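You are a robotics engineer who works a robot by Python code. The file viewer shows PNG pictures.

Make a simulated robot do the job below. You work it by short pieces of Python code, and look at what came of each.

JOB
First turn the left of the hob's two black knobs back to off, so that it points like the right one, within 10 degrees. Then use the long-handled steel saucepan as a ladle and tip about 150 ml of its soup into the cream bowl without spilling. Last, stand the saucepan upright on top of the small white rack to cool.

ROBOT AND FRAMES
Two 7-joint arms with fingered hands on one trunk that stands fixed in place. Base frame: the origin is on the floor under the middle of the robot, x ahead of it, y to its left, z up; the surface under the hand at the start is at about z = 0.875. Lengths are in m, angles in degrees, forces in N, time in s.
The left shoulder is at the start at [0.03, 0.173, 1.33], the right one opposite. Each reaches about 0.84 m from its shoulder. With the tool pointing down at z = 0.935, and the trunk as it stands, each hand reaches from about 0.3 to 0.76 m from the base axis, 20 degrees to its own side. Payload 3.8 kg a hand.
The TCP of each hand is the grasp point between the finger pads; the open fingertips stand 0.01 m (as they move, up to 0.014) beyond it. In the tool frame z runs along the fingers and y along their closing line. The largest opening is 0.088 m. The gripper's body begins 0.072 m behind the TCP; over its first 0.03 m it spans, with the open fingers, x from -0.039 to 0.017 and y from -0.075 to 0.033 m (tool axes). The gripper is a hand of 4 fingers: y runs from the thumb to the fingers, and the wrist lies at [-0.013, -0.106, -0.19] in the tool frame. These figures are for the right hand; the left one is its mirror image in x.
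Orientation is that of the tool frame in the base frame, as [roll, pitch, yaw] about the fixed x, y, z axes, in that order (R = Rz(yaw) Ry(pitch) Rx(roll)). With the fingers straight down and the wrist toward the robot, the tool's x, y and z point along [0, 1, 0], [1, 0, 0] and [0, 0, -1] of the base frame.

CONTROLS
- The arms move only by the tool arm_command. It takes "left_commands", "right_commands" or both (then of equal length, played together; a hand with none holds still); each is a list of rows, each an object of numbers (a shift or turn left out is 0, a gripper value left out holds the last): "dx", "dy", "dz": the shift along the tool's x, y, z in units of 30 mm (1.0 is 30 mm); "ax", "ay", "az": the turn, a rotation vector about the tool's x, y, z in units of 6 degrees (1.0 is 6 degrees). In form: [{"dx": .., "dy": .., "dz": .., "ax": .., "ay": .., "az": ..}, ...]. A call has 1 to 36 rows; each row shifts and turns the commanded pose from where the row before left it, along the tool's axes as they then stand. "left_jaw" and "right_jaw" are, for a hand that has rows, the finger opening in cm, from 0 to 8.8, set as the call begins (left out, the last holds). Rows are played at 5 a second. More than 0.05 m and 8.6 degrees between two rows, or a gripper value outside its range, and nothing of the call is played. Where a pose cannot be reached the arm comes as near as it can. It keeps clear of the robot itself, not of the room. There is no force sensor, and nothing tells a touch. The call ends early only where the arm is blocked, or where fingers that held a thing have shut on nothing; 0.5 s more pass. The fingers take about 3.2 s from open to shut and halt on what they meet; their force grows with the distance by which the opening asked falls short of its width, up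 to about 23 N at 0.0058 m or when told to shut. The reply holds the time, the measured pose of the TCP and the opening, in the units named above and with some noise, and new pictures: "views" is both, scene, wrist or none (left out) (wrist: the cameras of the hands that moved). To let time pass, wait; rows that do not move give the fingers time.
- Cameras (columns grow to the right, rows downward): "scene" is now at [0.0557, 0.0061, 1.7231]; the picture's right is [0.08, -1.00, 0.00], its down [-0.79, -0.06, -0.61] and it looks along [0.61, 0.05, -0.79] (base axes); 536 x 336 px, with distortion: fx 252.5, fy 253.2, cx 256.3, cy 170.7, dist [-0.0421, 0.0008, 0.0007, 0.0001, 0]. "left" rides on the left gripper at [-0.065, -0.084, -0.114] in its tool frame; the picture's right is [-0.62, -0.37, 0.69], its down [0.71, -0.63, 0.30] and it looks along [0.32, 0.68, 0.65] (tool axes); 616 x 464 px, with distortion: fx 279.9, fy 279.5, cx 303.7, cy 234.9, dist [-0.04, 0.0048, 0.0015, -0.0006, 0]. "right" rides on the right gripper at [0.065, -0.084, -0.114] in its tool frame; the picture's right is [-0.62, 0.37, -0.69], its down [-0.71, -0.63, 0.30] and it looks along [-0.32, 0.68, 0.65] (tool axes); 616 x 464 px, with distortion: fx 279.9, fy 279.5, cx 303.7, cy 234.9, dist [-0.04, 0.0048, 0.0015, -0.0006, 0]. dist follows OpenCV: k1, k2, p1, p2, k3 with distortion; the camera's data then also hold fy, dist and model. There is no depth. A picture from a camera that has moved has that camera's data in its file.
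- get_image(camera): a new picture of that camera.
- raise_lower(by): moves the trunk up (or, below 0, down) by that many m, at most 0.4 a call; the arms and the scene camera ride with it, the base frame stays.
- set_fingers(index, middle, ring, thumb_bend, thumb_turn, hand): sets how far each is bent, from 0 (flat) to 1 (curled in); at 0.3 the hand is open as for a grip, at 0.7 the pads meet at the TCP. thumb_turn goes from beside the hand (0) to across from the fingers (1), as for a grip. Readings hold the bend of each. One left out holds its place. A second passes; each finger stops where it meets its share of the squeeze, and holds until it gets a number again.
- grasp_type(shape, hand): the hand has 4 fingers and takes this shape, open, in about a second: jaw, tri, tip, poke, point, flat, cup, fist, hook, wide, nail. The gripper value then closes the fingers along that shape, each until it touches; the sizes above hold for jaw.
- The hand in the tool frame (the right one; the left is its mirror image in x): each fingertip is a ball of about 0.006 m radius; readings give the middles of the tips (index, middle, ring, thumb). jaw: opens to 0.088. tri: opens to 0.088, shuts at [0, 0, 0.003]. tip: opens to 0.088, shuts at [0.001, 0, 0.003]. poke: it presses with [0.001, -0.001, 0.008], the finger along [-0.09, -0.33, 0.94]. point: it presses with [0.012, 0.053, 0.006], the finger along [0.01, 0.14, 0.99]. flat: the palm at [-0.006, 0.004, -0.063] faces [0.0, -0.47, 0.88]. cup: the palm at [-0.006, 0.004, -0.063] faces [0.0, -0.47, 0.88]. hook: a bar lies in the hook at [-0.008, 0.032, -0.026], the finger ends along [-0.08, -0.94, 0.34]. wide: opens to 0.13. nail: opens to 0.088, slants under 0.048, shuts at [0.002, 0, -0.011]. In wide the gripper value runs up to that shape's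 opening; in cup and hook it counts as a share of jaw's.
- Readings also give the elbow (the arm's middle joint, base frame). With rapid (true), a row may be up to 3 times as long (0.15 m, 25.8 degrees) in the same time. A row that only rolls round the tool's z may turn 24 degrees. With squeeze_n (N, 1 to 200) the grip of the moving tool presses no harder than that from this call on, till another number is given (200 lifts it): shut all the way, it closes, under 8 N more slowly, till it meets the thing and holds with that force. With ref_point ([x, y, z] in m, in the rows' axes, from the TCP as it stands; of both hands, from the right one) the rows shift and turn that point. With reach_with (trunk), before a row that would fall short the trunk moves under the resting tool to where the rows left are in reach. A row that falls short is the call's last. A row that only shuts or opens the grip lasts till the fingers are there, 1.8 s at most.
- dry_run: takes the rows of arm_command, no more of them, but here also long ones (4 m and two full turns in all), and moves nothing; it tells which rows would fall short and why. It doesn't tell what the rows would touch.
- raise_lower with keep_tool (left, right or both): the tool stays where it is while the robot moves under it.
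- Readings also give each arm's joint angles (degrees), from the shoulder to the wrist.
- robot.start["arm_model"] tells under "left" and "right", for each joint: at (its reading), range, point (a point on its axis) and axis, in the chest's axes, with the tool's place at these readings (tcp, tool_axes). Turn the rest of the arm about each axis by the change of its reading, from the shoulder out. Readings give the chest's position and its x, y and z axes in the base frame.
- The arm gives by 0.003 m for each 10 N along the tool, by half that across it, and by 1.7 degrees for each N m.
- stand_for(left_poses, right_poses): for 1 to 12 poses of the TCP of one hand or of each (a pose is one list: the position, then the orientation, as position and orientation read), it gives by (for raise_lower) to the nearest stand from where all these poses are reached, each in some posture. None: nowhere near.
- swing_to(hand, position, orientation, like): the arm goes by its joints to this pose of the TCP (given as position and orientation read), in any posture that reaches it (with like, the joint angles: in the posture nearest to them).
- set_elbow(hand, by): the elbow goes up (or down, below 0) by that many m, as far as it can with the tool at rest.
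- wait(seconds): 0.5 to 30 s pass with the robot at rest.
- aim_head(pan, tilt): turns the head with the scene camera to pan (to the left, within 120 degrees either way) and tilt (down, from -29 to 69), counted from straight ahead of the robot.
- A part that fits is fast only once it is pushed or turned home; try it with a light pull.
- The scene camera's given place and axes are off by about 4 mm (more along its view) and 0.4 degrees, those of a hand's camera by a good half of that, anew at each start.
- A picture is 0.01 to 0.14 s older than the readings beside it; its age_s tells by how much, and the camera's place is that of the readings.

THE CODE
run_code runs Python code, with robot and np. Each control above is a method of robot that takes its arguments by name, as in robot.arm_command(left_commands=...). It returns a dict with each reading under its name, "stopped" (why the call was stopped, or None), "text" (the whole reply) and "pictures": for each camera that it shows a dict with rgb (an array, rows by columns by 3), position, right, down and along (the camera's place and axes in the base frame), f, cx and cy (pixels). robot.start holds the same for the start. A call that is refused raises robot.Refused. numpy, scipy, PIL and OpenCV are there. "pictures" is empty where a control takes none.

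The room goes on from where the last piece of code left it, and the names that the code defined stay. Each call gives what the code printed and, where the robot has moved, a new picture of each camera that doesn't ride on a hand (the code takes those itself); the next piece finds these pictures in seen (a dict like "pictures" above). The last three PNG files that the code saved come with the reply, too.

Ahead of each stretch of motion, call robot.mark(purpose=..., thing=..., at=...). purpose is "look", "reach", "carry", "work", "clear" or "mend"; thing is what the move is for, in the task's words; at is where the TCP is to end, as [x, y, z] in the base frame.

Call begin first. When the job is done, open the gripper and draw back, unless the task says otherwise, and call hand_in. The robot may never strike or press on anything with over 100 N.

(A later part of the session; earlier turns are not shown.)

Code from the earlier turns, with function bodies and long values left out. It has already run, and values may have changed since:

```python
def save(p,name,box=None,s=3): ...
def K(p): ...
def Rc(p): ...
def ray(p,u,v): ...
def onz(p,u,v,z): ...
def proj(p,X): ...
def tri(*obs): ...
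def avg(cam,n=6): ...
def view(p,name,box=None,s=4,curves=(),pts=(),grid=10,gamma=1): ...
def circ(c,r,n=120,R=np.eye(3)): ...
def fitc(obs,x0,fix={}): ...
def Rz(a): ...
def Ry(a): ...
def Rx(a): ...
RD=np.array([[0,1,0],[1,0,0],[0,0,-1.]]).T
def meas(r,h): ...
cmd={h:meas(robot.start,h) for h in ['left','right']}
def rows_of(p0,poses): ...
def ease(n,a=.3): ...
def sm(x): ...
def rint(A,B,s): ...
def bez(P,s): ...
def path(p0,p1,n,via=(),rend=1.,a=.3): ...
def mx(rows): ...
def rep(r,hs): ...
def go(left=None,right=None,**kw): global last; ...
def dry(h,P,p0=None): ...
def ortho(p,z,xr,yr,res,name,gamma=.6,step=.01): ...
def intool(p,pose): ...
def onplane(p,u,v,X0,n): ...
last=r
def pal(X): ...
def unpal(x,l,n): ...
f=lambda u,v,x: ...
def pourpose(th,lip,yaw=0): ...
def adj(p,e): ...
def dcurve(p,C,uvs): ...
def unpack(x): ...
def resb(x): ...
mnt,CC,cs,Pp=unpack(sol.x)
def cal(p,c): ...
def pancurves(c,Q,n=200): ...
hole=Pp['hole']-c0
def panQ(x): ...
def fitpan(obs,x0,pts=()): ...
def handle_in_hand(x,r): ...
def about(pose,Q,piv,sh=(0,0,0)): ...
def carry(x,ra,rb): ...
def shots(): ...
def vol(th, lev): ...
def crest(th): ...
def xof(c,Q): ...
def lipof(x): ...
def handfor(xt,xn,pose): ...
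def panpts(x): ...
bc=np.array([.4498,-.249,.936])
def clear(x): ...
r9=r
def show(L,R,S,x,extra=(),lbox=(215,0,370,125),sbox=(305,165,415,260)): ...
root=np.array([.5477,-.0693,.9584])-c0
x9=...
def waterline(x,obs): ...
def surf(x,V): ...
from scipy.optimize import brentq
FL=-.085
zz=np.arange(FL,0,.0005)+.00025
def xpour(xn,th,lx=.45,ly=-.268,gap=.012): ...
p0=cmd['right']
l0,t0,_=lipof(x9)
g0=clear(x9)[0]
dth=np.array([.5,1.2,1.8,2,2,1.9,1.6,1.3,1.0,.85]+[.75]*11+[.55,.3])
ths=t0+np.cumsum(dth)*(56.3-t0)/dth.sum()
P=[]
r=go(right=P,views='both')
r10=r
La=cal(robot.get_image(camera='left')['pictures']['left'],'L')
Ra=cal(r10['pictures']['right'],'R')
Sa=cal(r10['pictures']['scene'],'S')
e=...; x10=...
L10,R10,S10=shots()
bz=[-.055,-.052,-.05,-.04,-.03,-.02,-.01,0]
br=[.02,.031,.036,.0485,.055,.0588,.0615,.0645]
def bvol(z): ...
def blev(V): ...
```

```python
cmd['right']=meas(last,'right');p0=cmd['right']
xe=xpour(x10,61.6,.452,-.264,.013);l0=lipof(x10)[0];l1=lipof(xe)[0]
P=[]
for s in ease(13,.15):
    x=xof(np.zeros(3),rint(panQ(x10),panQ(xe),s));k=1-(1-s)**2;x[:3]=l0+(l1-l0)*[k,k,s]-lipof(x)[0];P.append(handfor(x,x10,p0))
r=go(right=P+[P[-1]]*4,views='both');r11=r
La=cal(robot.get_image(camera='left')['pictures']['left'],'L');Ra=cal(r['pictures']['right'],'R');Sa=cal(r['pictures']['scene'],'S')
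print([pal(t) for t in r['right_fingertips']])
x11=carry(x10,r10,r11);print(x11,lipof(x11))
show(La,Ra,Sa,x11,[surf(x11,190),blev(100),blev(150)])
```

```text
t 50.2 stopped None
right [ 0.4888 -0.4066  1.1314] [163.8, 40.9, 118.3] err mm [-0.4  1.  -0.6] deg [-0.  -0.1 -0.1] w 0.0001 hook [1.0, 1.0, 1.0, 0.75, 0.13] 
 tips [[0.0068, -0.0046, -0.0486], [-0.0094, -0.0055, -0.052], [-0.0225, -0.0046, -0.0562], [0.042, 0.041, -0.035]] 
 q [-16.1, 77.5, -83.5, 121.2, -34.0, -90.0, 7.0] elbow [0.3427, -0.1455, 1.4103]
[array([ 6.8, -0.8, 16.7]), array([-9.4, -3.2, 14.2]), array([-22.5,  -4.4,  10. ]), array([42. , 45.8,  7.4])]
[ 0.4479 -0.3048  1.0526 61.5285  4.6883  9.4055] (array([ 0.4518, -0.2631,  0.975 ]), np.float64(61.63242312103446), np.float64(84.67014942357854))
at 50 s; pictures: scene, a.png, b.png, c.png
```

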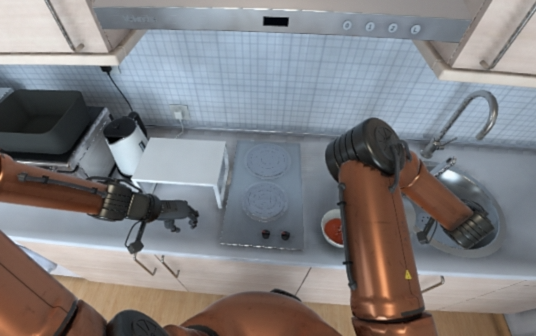

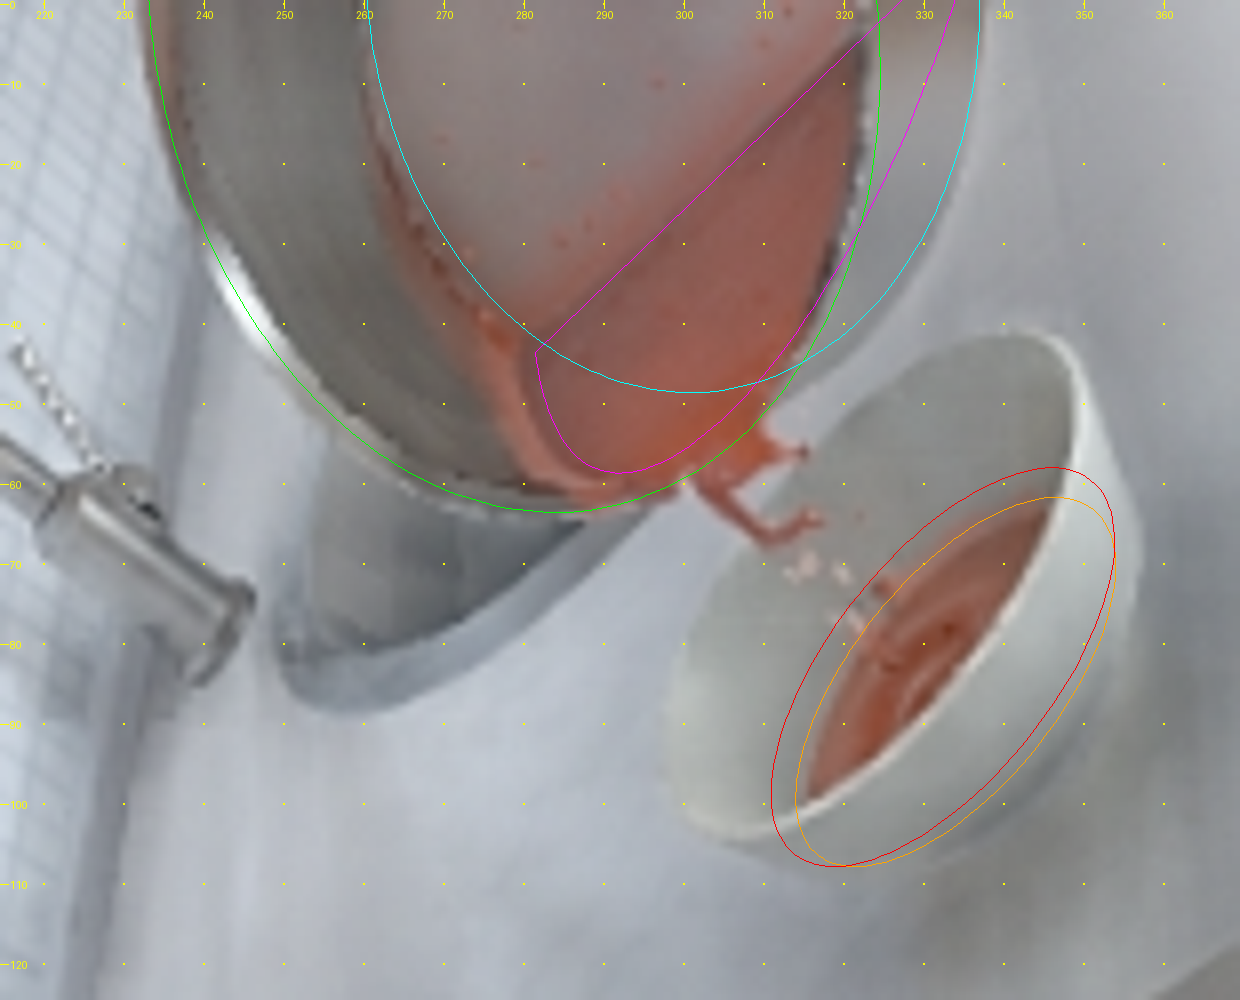

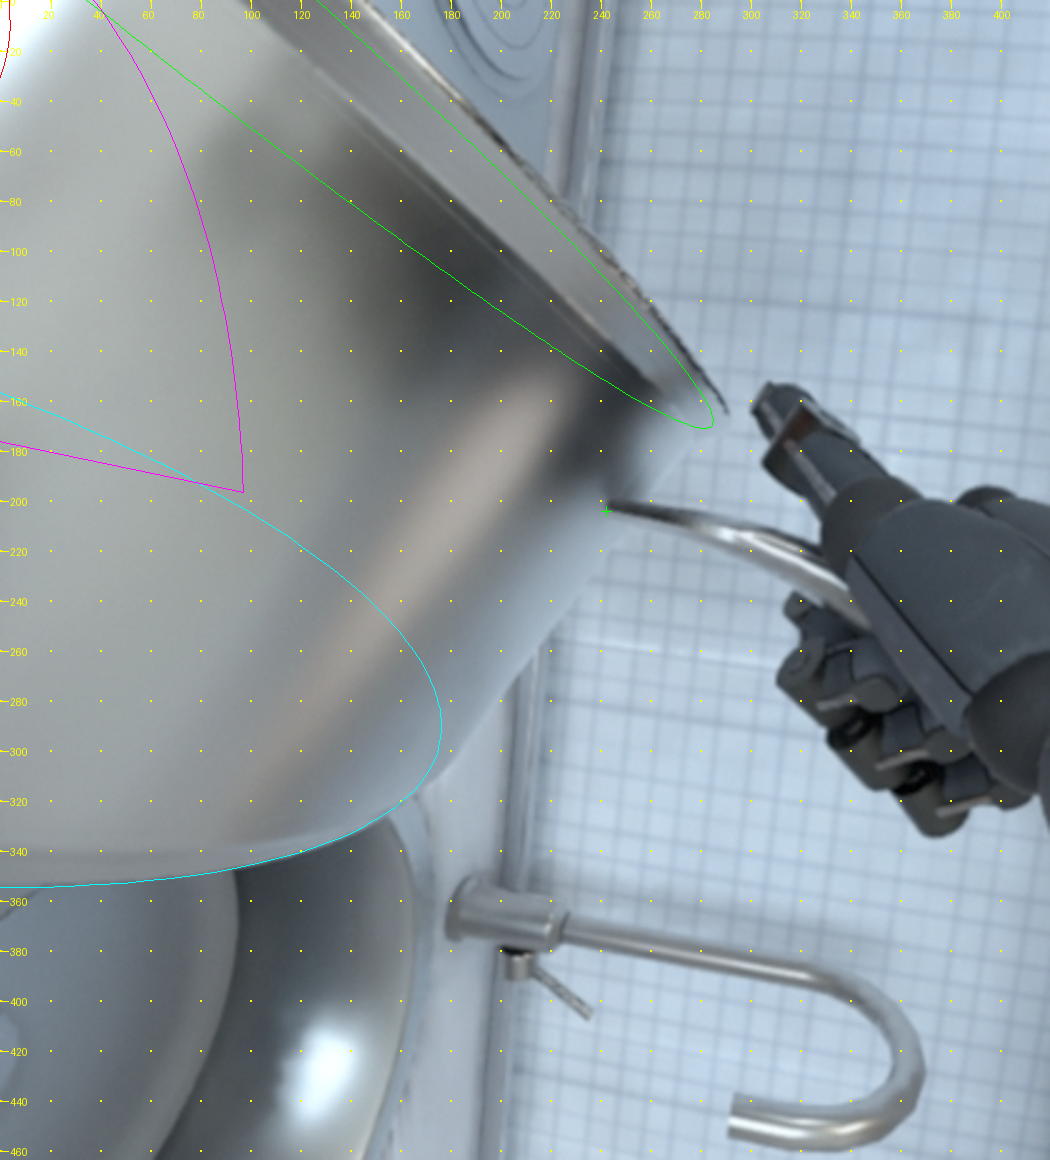

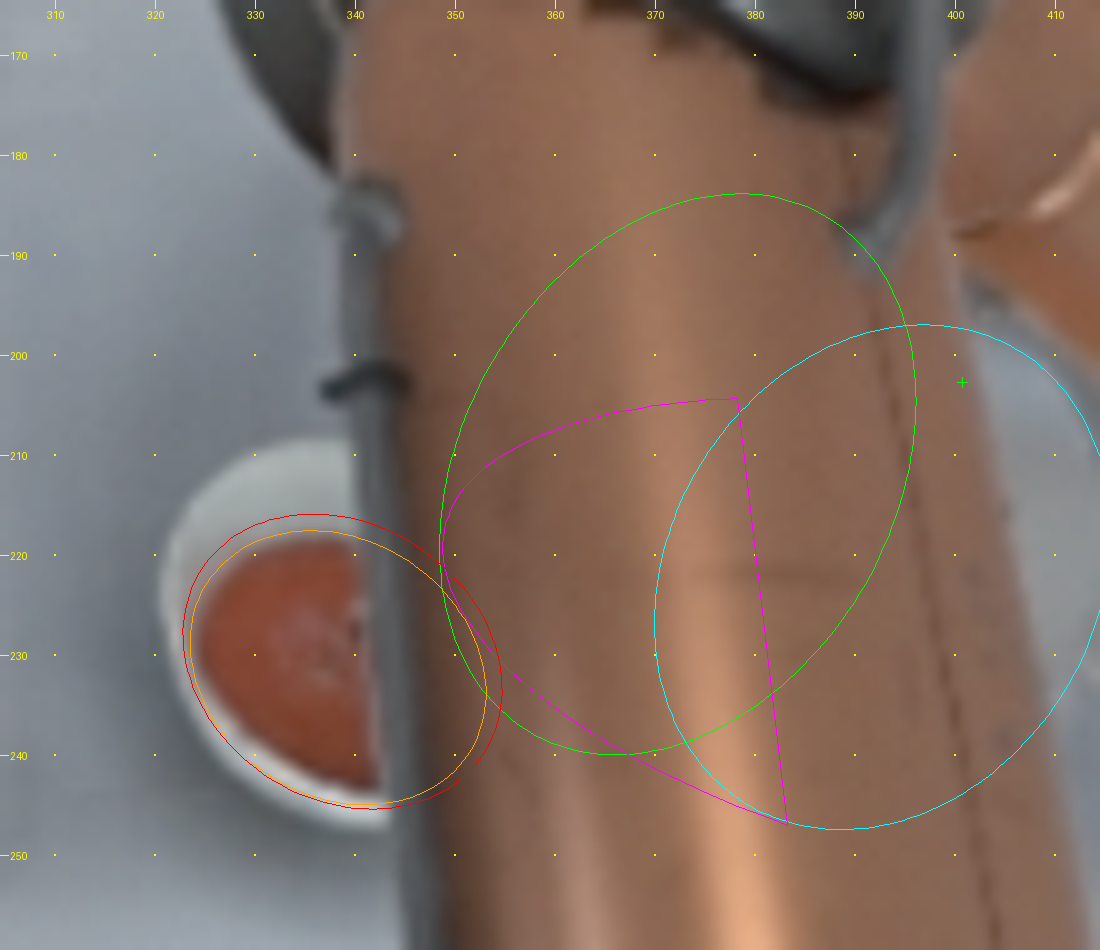

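```python
x11,e=fitpan([(La,'rim',[(232.3,3),(239,27),(250,47),(262,59),(278,64.7),(314,43),(321,25),(323,8)],1),(La,'base',[(318,47),(326,39),(333,25),(337.3,8)],.6),
 (Ra,'rim',[(150,6),(180,35),(220,77),(250,111),(280,149)],.5),(Ra,'base',[(20,354),(80,349),(130,338)],.1)],x11,[(Ra,root,(242.5,202),.5)]);print(x11,e,lipof(x11),clear(x11))
L11=cal(avg('left',2),'L');S11=cal(avg('scene',2),'S')
view(L11,'a.png',(260,0,370,115),10,gamma=.9,curves=[surf(x11,185),blev(100),blev(150),circ(bc,.0675)])
view(S11,'b.png',(315,203,365,253),18,gamma=.9,curves=[blev(100),blev(150),circ(bc,.0675)],grid=5)
view(L11,'c.png',(295,50,360,110),16,gamma=.9,grid=5)
```

```text
[ 0.4482 -0.3009  1.0555 59.0014  4.8962  9.2781] [ 0.3 -0.6  0.   1.   0.7 -0.2  0.1  0.3  1.1  0.8  0.3  0.4  0.4 -0.1 -0.3 -0.3 -0.5  1.2  1.   1.   0.2 -0.5 -0. ] (array([ 0.4527, -0.2558,  0.9798]), np.float64(59.126980142241074), np.float64(84.29297492195522)) (np.float64(0.009497084573207063), np.float64(0.9387162847014324))
at 54 s; pictures: a.png, b.png, c.png
```

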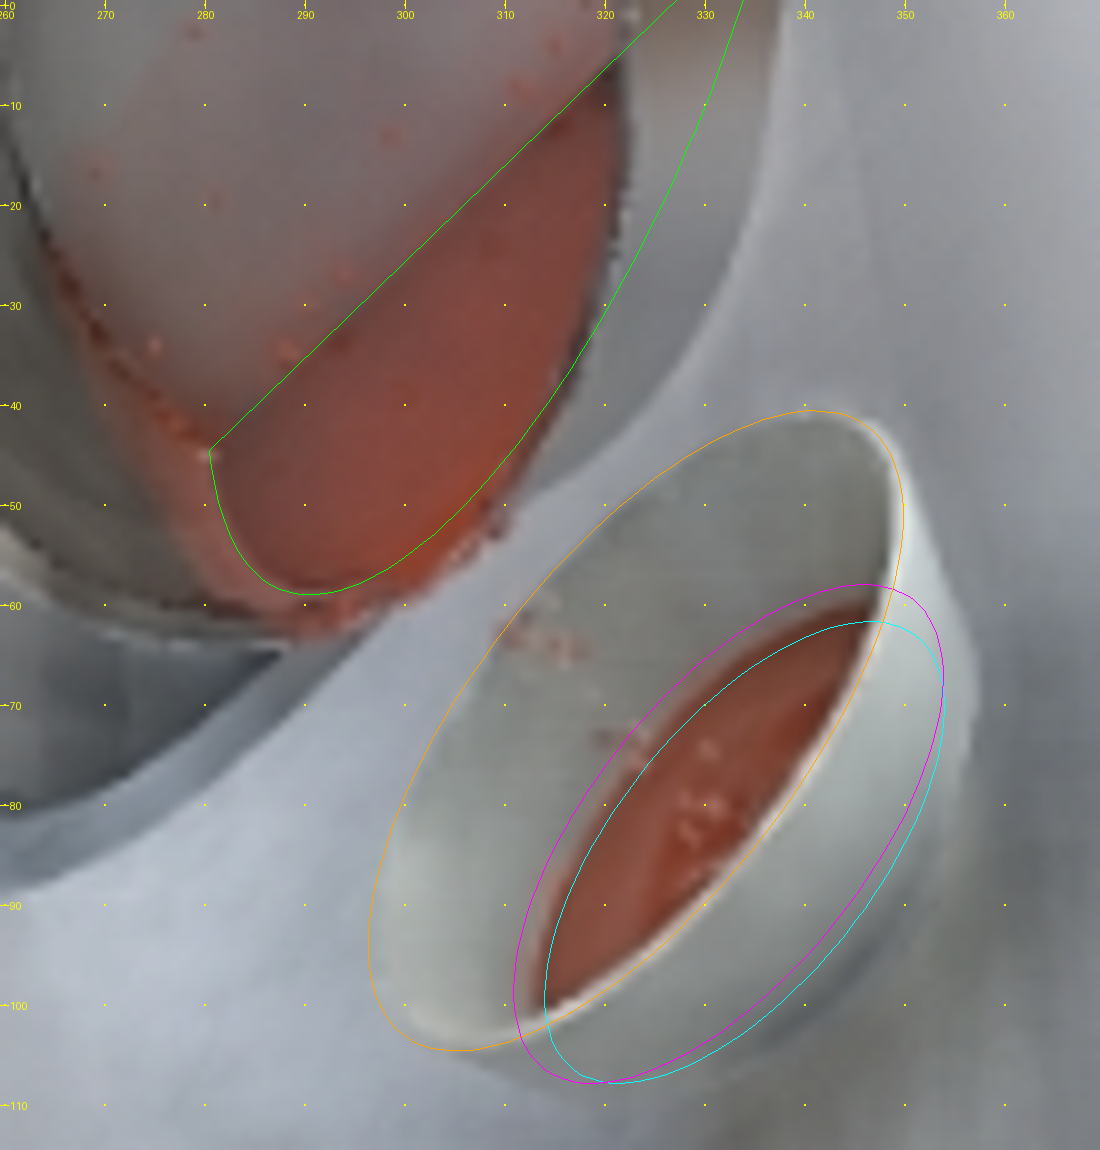

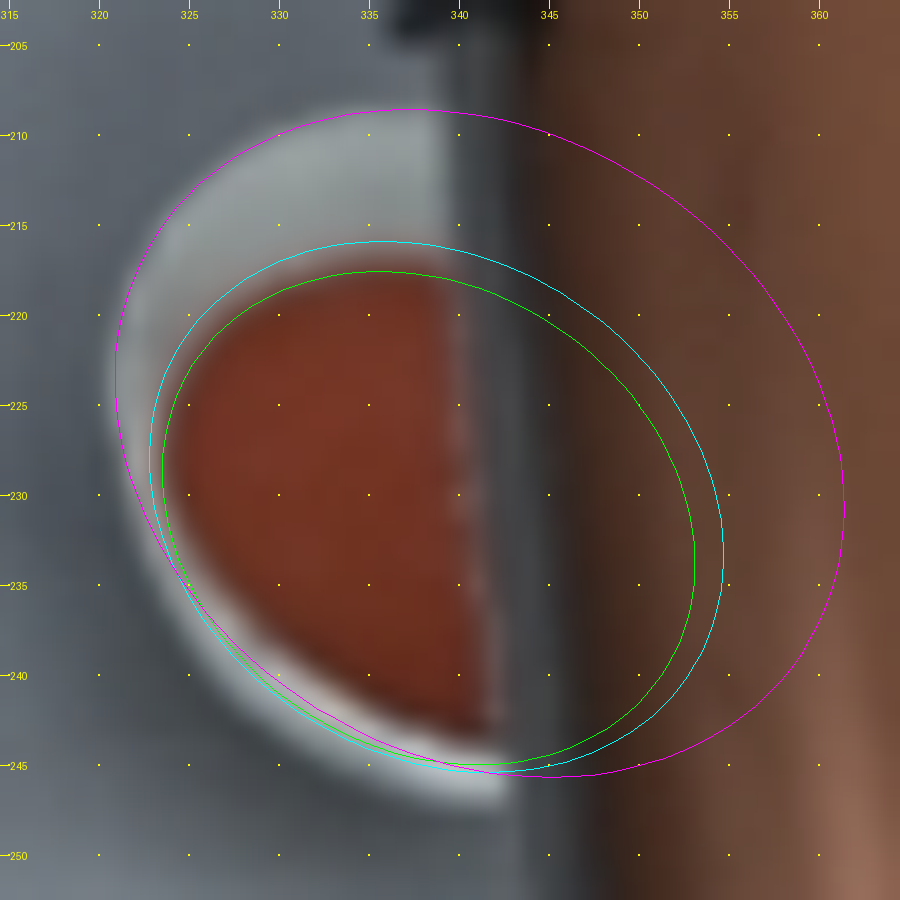

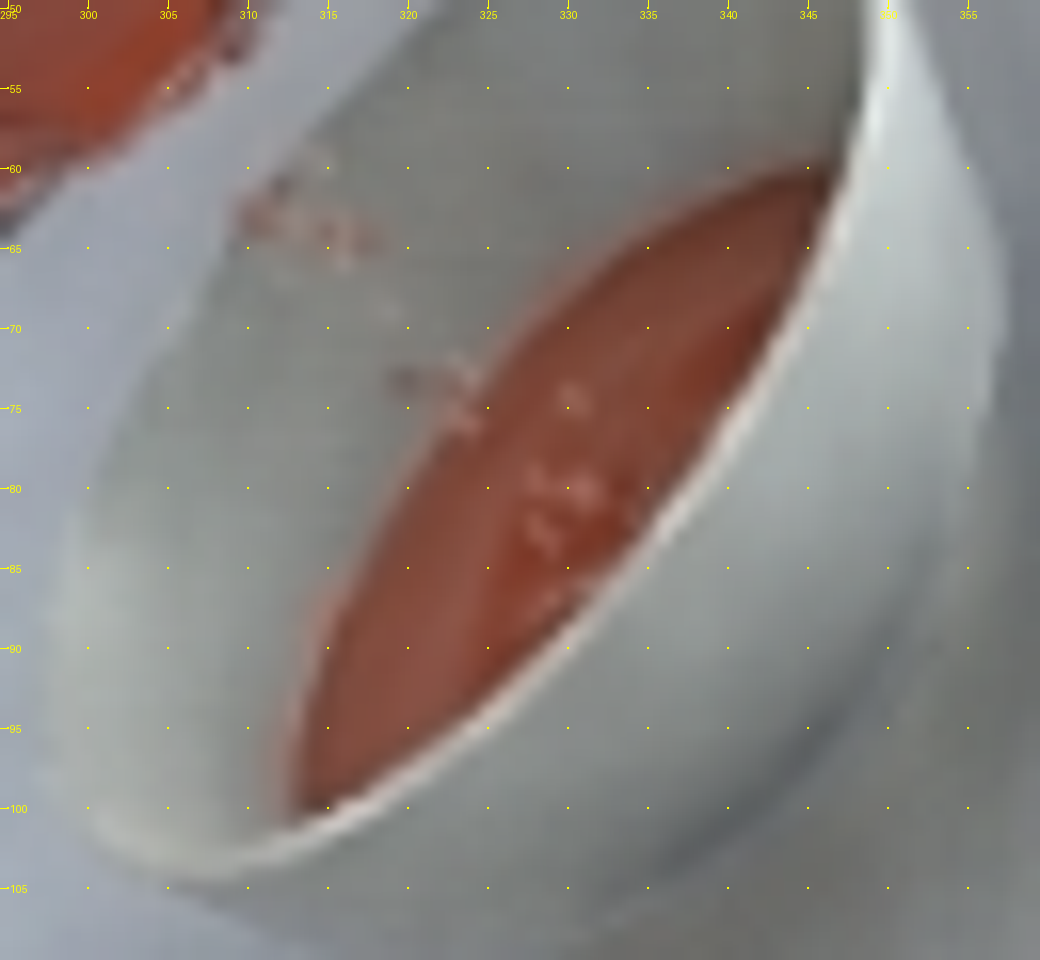

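```python
from scipy.ndimage import map_coordinates
zs_=np.linspace(-.045,-.015,61);rs_=np.interp(zs_,bz,br);vs_=np.array([bvol(z) for z in zs_])
def level(p,azs=range(-110,-24,6)):
    g=p['rgb'][:,:,1].astype(float);out=[]
    for a in np.radians(list(azs)):
        uv=proj(p,bc+np.c_[rs_*np.cos(a),rs_*np.sin(a),zs_]);v=map_coordinates(g,[uv[:,1],uv[:,0]],order=1)
        t=(np.median(v[:12])+np.median(v[-12:]))/2;out.append(vs_[min(60,(v<t).sum())])
    return float(np.median(out))
print(level(L11),level(La),level(S11,range(-10,41,10)))
cmd['right']=meas(last,'right');p0=cmd['right']
def lippath(xa,xb,ss,xn,pn,zpow=1):
    la,lb=lipof(xa)[0],lipof(xb)[0];P=[]
    for s in ss:
        x=xof(np.zeros(3),rint(panQ(xa),panQ(xb),s));x[:3]=la+(lb-la)*s-lipof(x)[0];P.append(handfor(x,xn,pn))
    return P
xe=xpour(x11,63.3,.451,-.261,.013);xb=xpour(x11,40,.451,-.263,.02)
PA=lippath(x11,xe,ease(5,.25),x11,p0);PB=lippath(xe,xb,ease(12,.25),x11,p0)
r=go(right=PA);tA=r['time']
for i in range(9):
    Lq=cal(robot.get_image(camera='left')['pictures']['left'],'L');v=level(Lq);print(v)
    if v>=144: break
    r=robot.wait(seconds=.5)
r=go(right=PB);r12=r
print([pal(t) for t in r['right_fingertips']])
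x12=carry(x11,r11,r12);print(x12,lipof(x12))
L12,R12,S12=shots();print(level(L12),level(S12,range(-10,41,10)))
show(L12,R12,S12,x12,[surf(x12,155),blev(130),blev(170)])
```

```text
126.50942377923964 96.87261265840611 124.31257653059177
t 58.0 stopped None
right [ 0.4869 -0.4025  1.1369] [167.0, 44.7, 120.5] err mm [-1.3 -2.1  0. ] deg [-0.3 -0.2  0. ] w 0.0001 hook [1.0, 1.0, 1.0, 0.75, 0.13] 
 tips [[0.0068, -0.0046, -0.0486], [-0.0094, -0.0055, -0.052], [-0.0225, -0.0046, -0.0562], [0.042, 0.041, -0.035]] 
 q [-19.1, 78.5, -84.5, 123.6, -32.3, -88.4, 4.2] elbow [0.3424, -0.1288, 1.4122]
144.6288681623673
t 60.9 stopped None
right [ 0.4835 -0.4566  1.1162] [152.1, 25.0, 112.0] err mm [ 0.6 -1.5  1.7] deg [-0.5 -0.3  0.1] w 0.0001 hook [1.0, 1.0, 1.0, 0.75, 0.13] 
 tips [[0.0068, -0.0046, -0.0486], [-0.0094, -0.0055, -0.052], [-0.0225, -0.0046, -0.0562], [0.041, 0.0414, -0.0352]] 
 q [1.5, 73.4, -78.2, 107.1, -41.6, -98.2, 19.4] elbow [0.3399, -0.2414, 1.3965]
[array([ 6.8, -0.8, 16.7]), array([-9.4, -3.2, 14.2]), array([-22.5,  -4.4,  10. ]), array([41. , 46.1,  7. ])]
[ 0.4449 -0.3321  1.0763 40.3671  3.3851  7.7086] (array([ 0.451 , -0.2653,  1.0191]), np.float64(40.48459419497328), np.float64(84.7818799434752))
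163.58957857210203 154.02047763860853
at 62 s; pictures: scene, a.png, b.png, c.png
```

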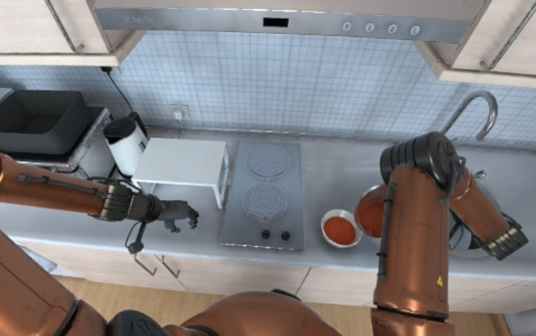

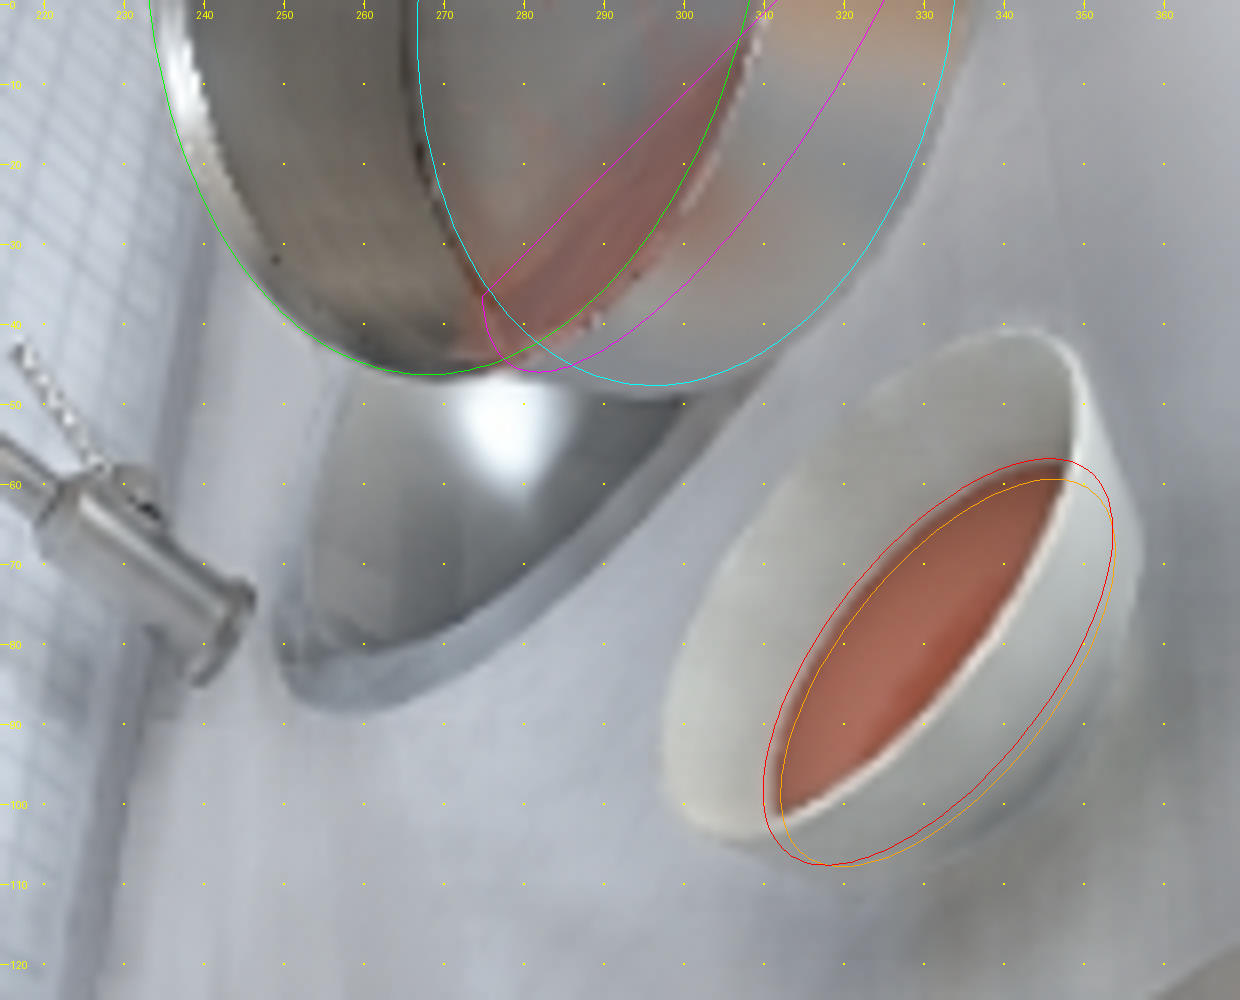

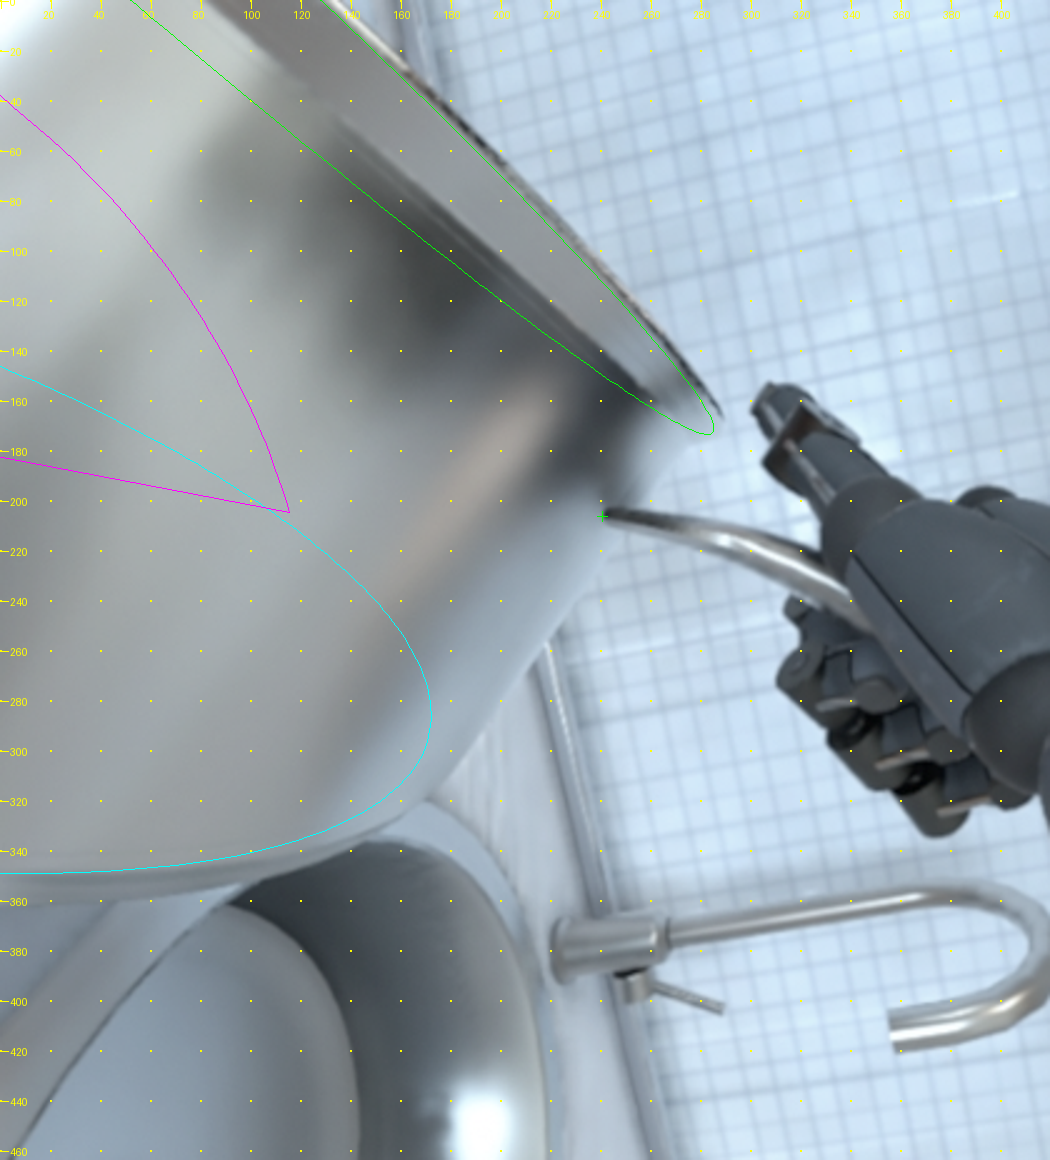

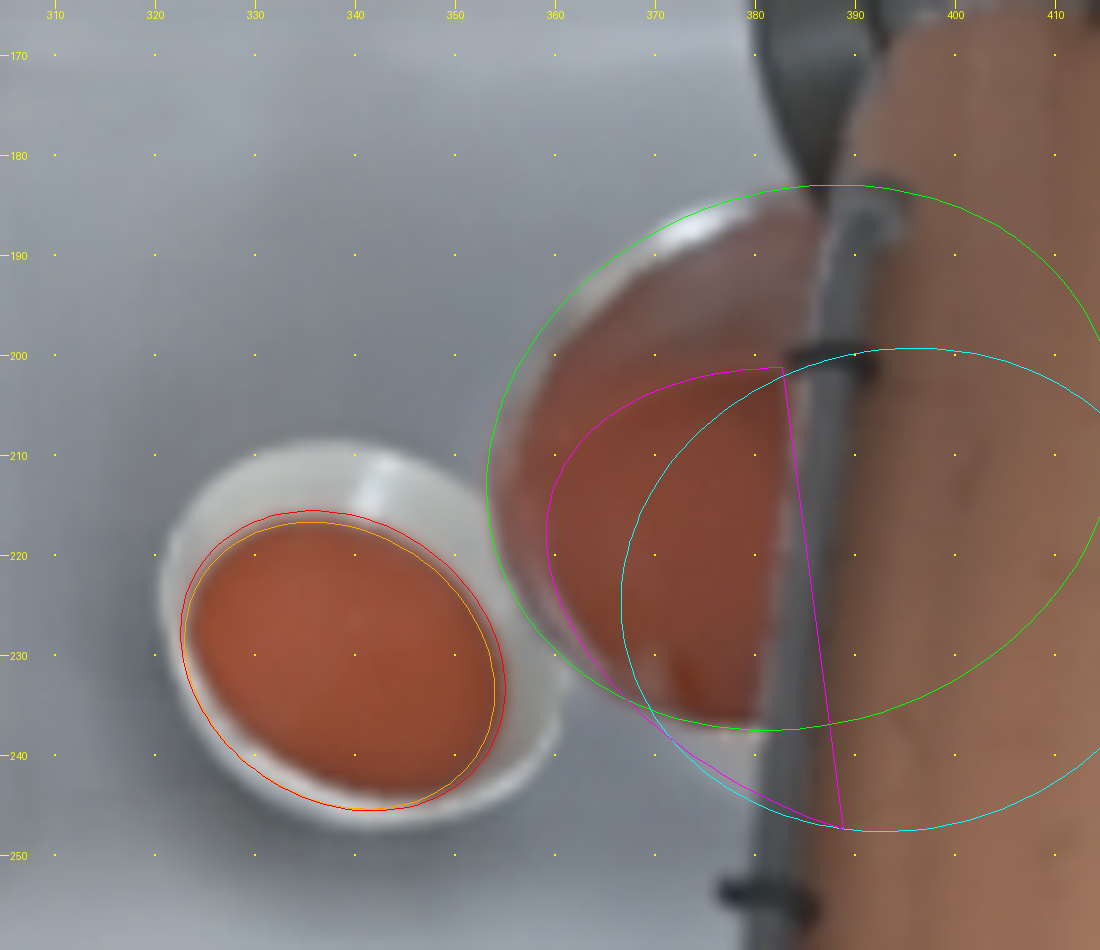

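```python
x12,e=fitpan([(L12,'rim',[(234,3),(239,21),(249,37.5),(262,45.5),(277,46),(291,37),(302,23),(309,4)],1),(L12,'base',[(299,49),(312,42.5),(324,30),(333,10)],.6),
 (R12,'rim',[(145,7),(180,42),(220,83),(250,117),(280,153)],.5),(R12,'base',[(20,360),(80,355),(130,343)],.1),
 (S12,'rim',[(380,184),(370,187.3),(362,194),(355.5,205),(354,217),(360,230),(370,236.3),(378,238)],1)],x12,[(R12,root,(241,205),.5)]);print(x12,e,lipof(x12))
print(onz(CC['S0'],130,178,1.032),onz(CC['L0'],271,272,1.032))
cmd['right']=meas(last,'right');p0=cmd['right']
Qt=Rz(12)@Rx(3);ct=np.array([.62,.31,1.155])
N=28;P=[]
B=[x12[:3],[.45,-.30,1.17],[.60,.10,1.21],ct]
for t,(c,_) in zip(np.arange(1,N+1)/N,path((x12[:3],RD),(ct,RD),N,via=B[1:3],a=.4)):
    Q=rint(panQ(x12),Rz(4)@Rx(1),sm(t/.5));Q=rint(np.eye(3),Qt@(Rz(4)@Rx(1)).T,sm((t-.3)/.7))@Q
    x=xof(c,Q);P.append(handfor(x,x12,p0));print(np.round(x,3),np.round(clear(x),3))
d=dry('right',P+[(P[-1][0]-[0,0,.04],P[-1][1])])
print('wrist',P[-1][0]+P[-1][1]@[-.013,-.106,-.19],'cam',P[-1][0]+P[-1][1]@[.065,-.084,-.114])
```

```text
[ 0.4448 -0.3326  1.0745 42.3836  4.0426  7.2327] [ 0.2  0.2  0.4 -0.2  0.1 -0.2  0.5  0.3  1.5  0.4  0.3  0.4 -0.4 -0.1 -0.1  0.3 -0.5  0.8  0.7  0.7  0.4  1.   0.5 -0.1 -0.2  0.2  0.3  0.3  0.4 -1.  -0. ] (array([ 0.4516, -0.268 ,  1.0149]), np.float64(42.539593419824335), np.float64(84.0148153136227))
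[0.5223 0.4745 1.032 ] [0.7206 0.4715 1.032 ]
[ 0.445 -0.332  1.076 41.749  4.005  7.166] [0.023 0.954]
[ 0.445 -0.33   1.081 39.971  3.896  6.981] [0.025 0.959]
[ 0.447 -0.325  1.089 37.243  3.717  6.705] [0.031 0.967]
[ 0.449 -0.316  1.098 33.755  3.469  6.365] [0.044 0.977]
[ 0.453 -0.303  1.108 29.7    3.156  5.988] [0.058 0.989]
[ 0.459 -0.287  1.118 25.268  2.784  5.603] [0.071 1.001]
[ 0.466 -0.266  1.128 20.65   2.366  5.234] [0.082 1.014]
[ 0.474 -0.241  1.138 16.037  1.919  4.9  ] [0.092 1.028]
[ 0.483 -0.213  1.146 11.612  1.463  4.636] [0.11  1.041]
[ 0.494 -0.18   1.154  7.543  1.02   4.535] [0.127 1.054]
[ 0.506 -0.144  1.162  4.018  0.638  4.596] [0.138 1.065]
[ 0.518 -0.105  1.168  1.226  0.353  4.803] [0.143 1.075]
[ 0.531 -0.066  1.173 -0.64   0.191  5.137] [0.154 1.081]
[ 0.543 -0.026  1.176 -1.387  0.158  5.584] [0.175 1.084]
[ 0.554  0.013  1.178 -1.516  0.19   6.108] [0.202 1.086]
[ 0.566  0.053  1.18  -1.654  0.225  6.672] [0.232 1.087]
[ 0.576  0.093  1.18  -1.798  0.263  7.264] [0.265 1.087]
[ 0.586  0.13   1.179 -1.946  0.304  7.872] [0.297 1.086]
[ 0.594  0.165  1.177 -2.094  0.347  8.482] [0.327 1.084]
[ 0.601  0.195  1.174 -2.239  0.391  9.081] [0.354 1.081]
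[ 0.607  0.222  1.171 -2.378  0.434  9.658] [0.378 1.078]
[ 0.611  0.245  1.168 -2.508  0.476 10.199] [0.398 1.074]
[ 0.614  0.265  1.165 -2.626  0.516 10.692] [0.416 1.071]
[ 0.617  0.281  1.162 -2.729  0.551 11.123] [0.43  1.067]
[ 0.618  0.294  1.159 -2.815  0.581 11.481] [0.441 1.064]
[ 0.619  0.303  1.157 -2.879  0.604 11.752] [0.449 1.062]
[ 0.62   0.308  1.155 -2.92   0.618 11.924] [0.454 1.061]
[ 0.62   0.31   1.155 -2.935  0.623 11.984] [0.455 1.06 ]
(np.float64(0.0433), np.float64(4.63)) every row is in reach
right fingertips at the last pose, as now bent (base frame): [[0.636, 0.178, 1.089], [0.641, 0.164, 1.087], [0.644, 0.15, 1.086], [0.661, 0.221, 1.123]]
wrist [0.4935 0.0791 1.1426] cam [0.5194 0.1865 1.1308]
at 62 s; pictures: scene
```

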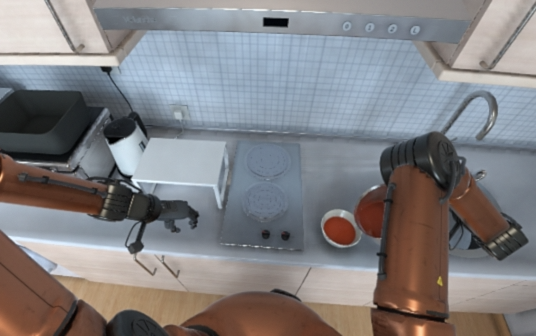

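```python
P=[(p+np.array([0,0,.005])*sm((i+1)/len(P)*1.5),R) for i,(p,R) in enumerate(P)]
robot.mark(purpose='carry',thing='long-handled steel saucepan',at=[float(v) for v in P[-1][0]-[0,0,.03]])
r=go(right=P);r13=r
print([pal(t) for t in r['right_fingertips']],r['chest position'])
x13=carry(x12,r12,r13);print(x13,lipof(x13))
L13,R13,S13=shots()
RZ=1.032;rack=np.array([[.5215,.1745,RZ],[.72,.1745,RZ],[.72,.473,RZ],[.5215,.473,RZ],[.5215,.1745,RZ]]);rackc=np.concatenate([np.linspace(a,b,30) for a,b in zip(rack[:-1],rack[1:])])
C=pancurves(x13[:3],panQ(x13));pp=[x13[:3]+panQ(x13)@root,x13[:3]+panQ(x13)@hole]
view(L13,'a.png',None,2,gamma=.7,grid=50,pts=pp)
view(R13,'b.png',(0,0,420,464),2.5,gamma=.8,grid=20,curves=[C['rim'],C['base']],pts=pp+list(rack[1:3]))
view(S13,'c.png',(120,105,260,215),9,gamma=.8,curves=[C['rim'],C['base'],rackc],pts=pp)
```

```text
t 67.8 stopped None
right [0.6704 0.199  1.1053] [132.4, -16.3, 116.3] err mm [-1.1  2.   1.6] deg [ 0.1  0.1 -0.1] w 0.0001 hook [1.0, 1.0, 1.0, 0.82, 0.13] 
 tips [[0.0054, -0.0074, -0.0493], [-0.0095, -0.0052, -0.0528], [-0.023, -0.0049, -0.0569], [0.0332, 0.0437, -0.037]] 
 q [-38.0, 90.1, -29.2, 66.7, 5.8, -48.3, 25.9] elbow [0.2948, 0.0123, 1.3675]
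[array([ 5.4, -3.6, 17.4]), array([-9.5, -3.3, 13.3]), array([-23. ,  -5. ,   9.6]), array([33.2, 47.2,  4.3])] [0.0005, 0.0002, 1.3312]
[ 0.6193  0.3121  1.1619 -2.9978  0.7475 11.8475] (array([0.6406, 0.2266, 1.1571]), np.float64(3.0895245061601786), np.float64(-75.9921288973925))
at 68 s; pictures: scene, a.png, b.png, c.png
```

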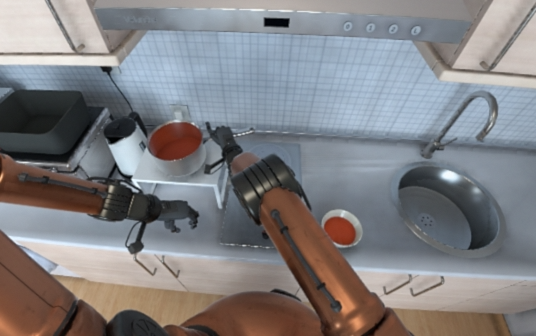

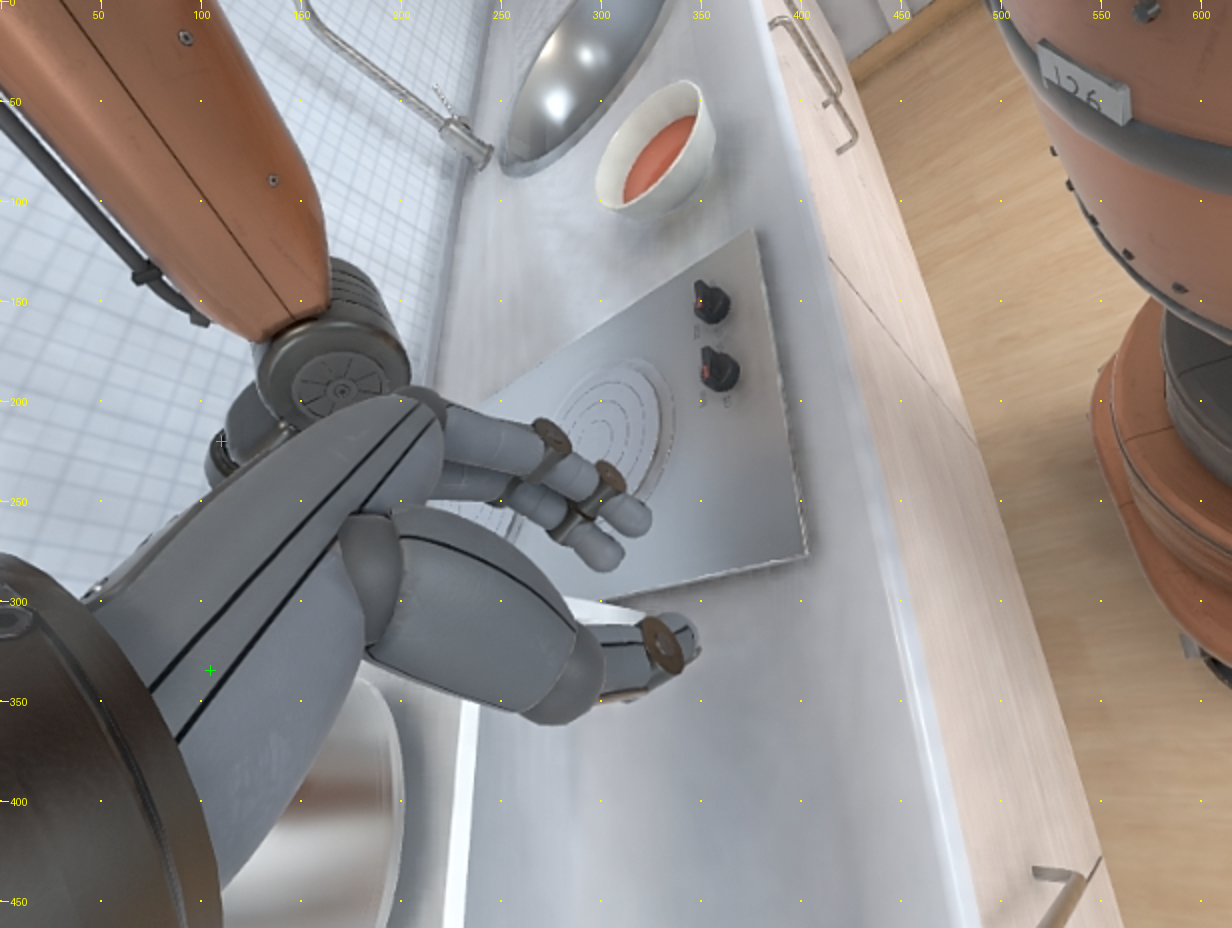

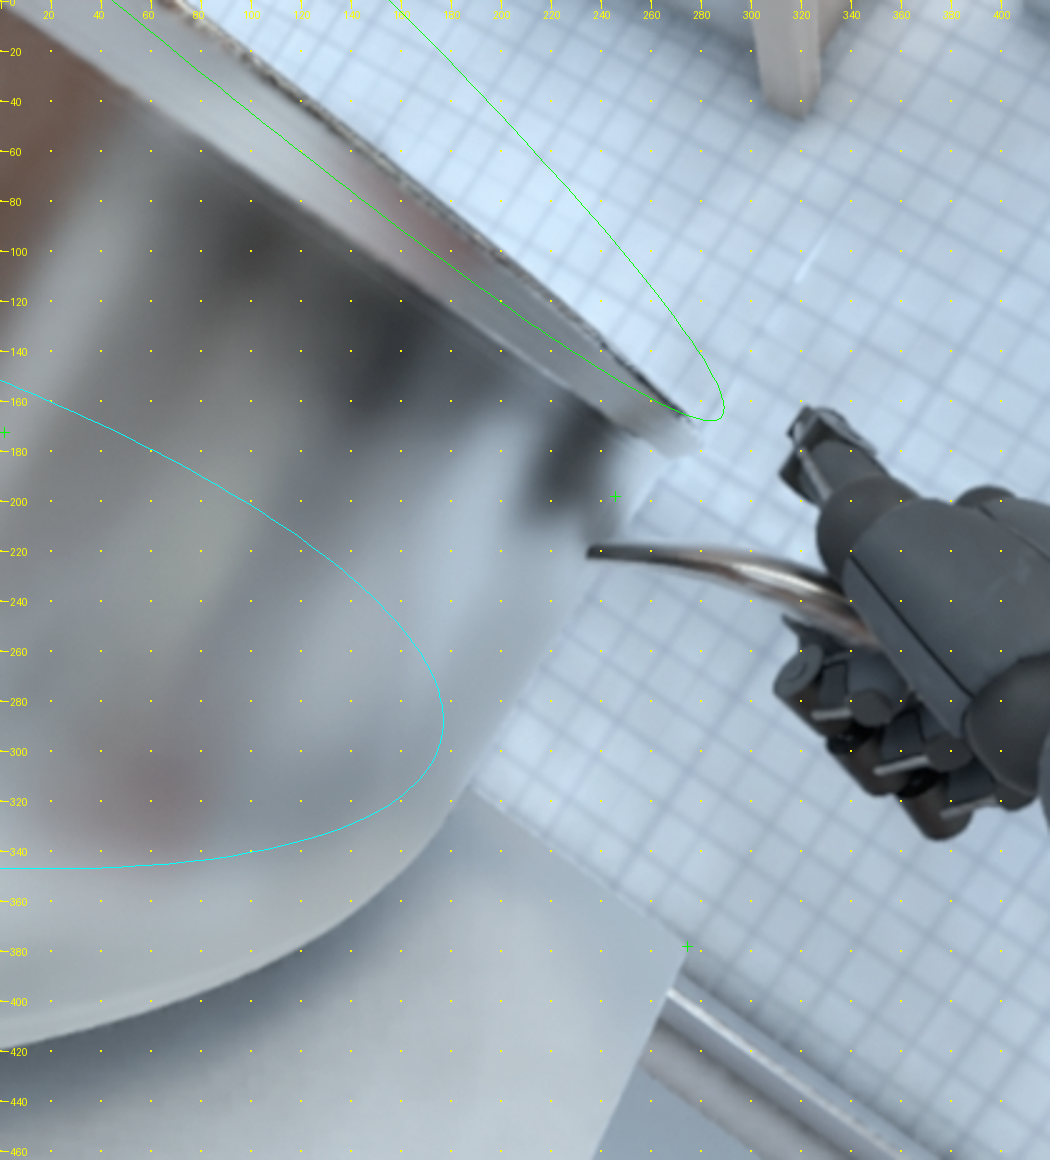

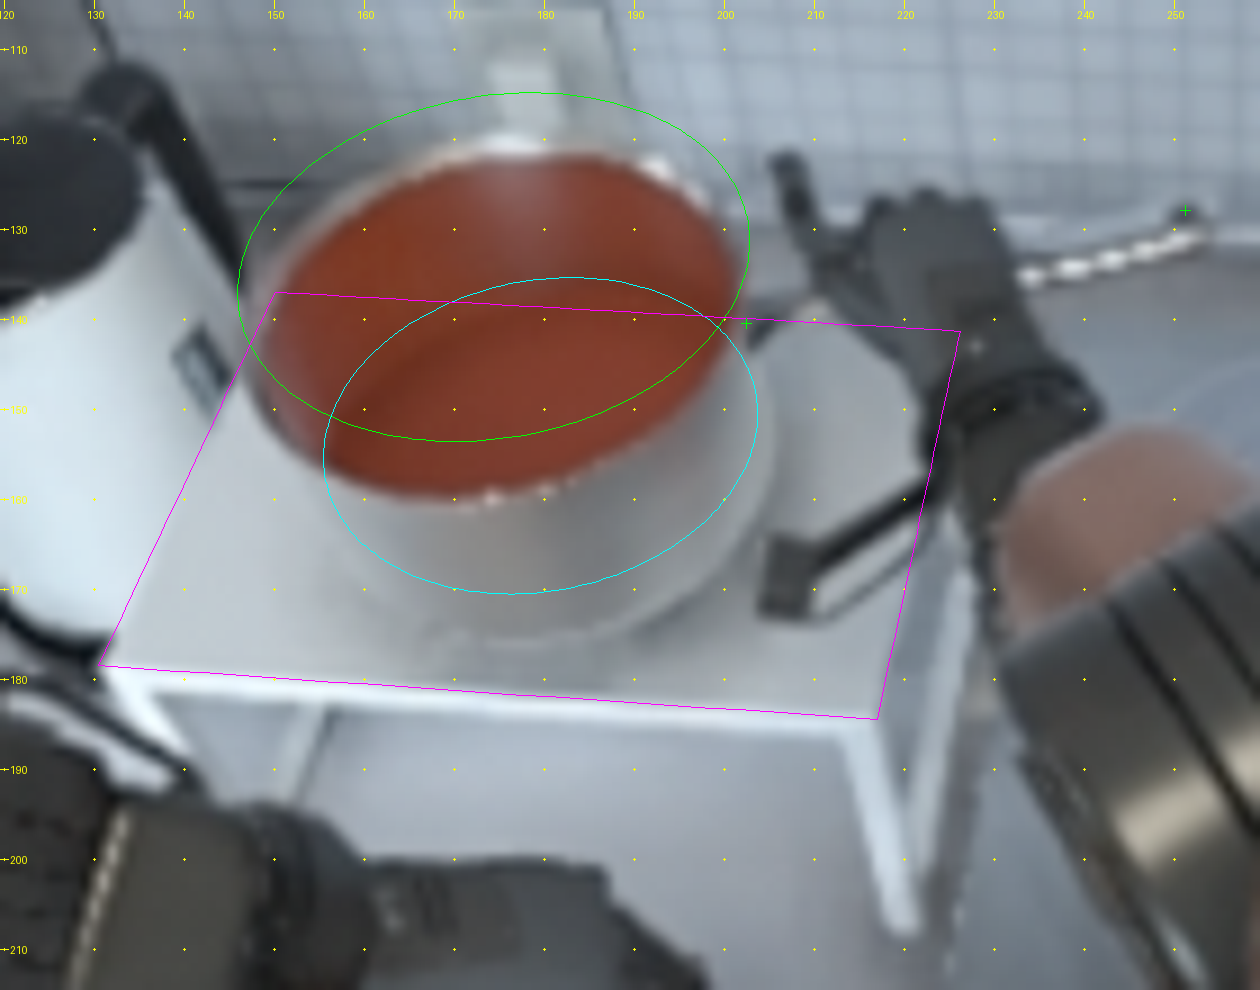

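```python
x13,e=fitpan([(L13,'base',[(190,347),(199,370),(202,400),(199,435)],.3),
 (R13,'rim',[(85,11),(120,38),(170,76),(220,117),(250,143.5),(270,163)],.5),(R13,'base',[(20,414.5),(80,396.5),(130,372)],.15),
 (S13,'rim',[(176,119.8),(166,122),(155,128.5),(148,138),(149,151),(158,158.5),(174,160.2),(190,153.5),(200,143),(202,133),(193,122.3)],1)],x13,[(R13,root,(234.5,220.5),.5),(S13,hole,(251.2,128.3),1)]);print(x13,e,lipof(x13))
Q=panQ(x13);print('base ctr',x13[:3]+Q@[0,0,-.0905],panpts(x13)[:,2].min())
handle_in_hand(x13,r13)
```

```text
[ 0.607   0.3098  1.1475  0.9313 -1.4461 13.6886] [ 0.2  0.5  0.6  0.5 -0.1  0.1 -0.2 -0.   0.2  0.2  0.5  0.5  0.4  0.4  0.9  0.9  0.8  0.1  0.1 -0.  -1.1 -1.3 -0.8 -0.1 -0.3 -0.1 -0.  -0.3  0. ] (array([0.5328, 0.3575, 1.1449]), np.float64(1.7200238618790187), np.float64(147.22560709767794))
base ctr [0.6093 0.3083 1.0571] 1.0545891930946505
-0.1 [array([25.3, -6.6, 18.7]), array([22.9,  4.8, 21.7]), array([20.4, 16.1, 24.7])]
-0.12 [array([ 7.2, -8.2, 10.3]), array([ 4.7,  3.1, 13.3]), array([ 2.3, 14.5, 16.4])]
-0.135 [array([ -6.9, -10. ,   5.5]), array([-9.4,  1.4,  8.5]), array([-11.8,  12.7,  11.6])]
-0.15 [array([-21. , -11.7,   0.5]), array([-23.4,  -0.3,   3.5]), array([-25.9,  11. ,   6.6])]
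-0.165 [array([-34.9, -13.3,  -4.7]), array([-37.4,  -1.9,  -1.7]), array([-39.8,   9.4,   1.3])]
at 68 s; pictures: none, as the robot has not moved
```

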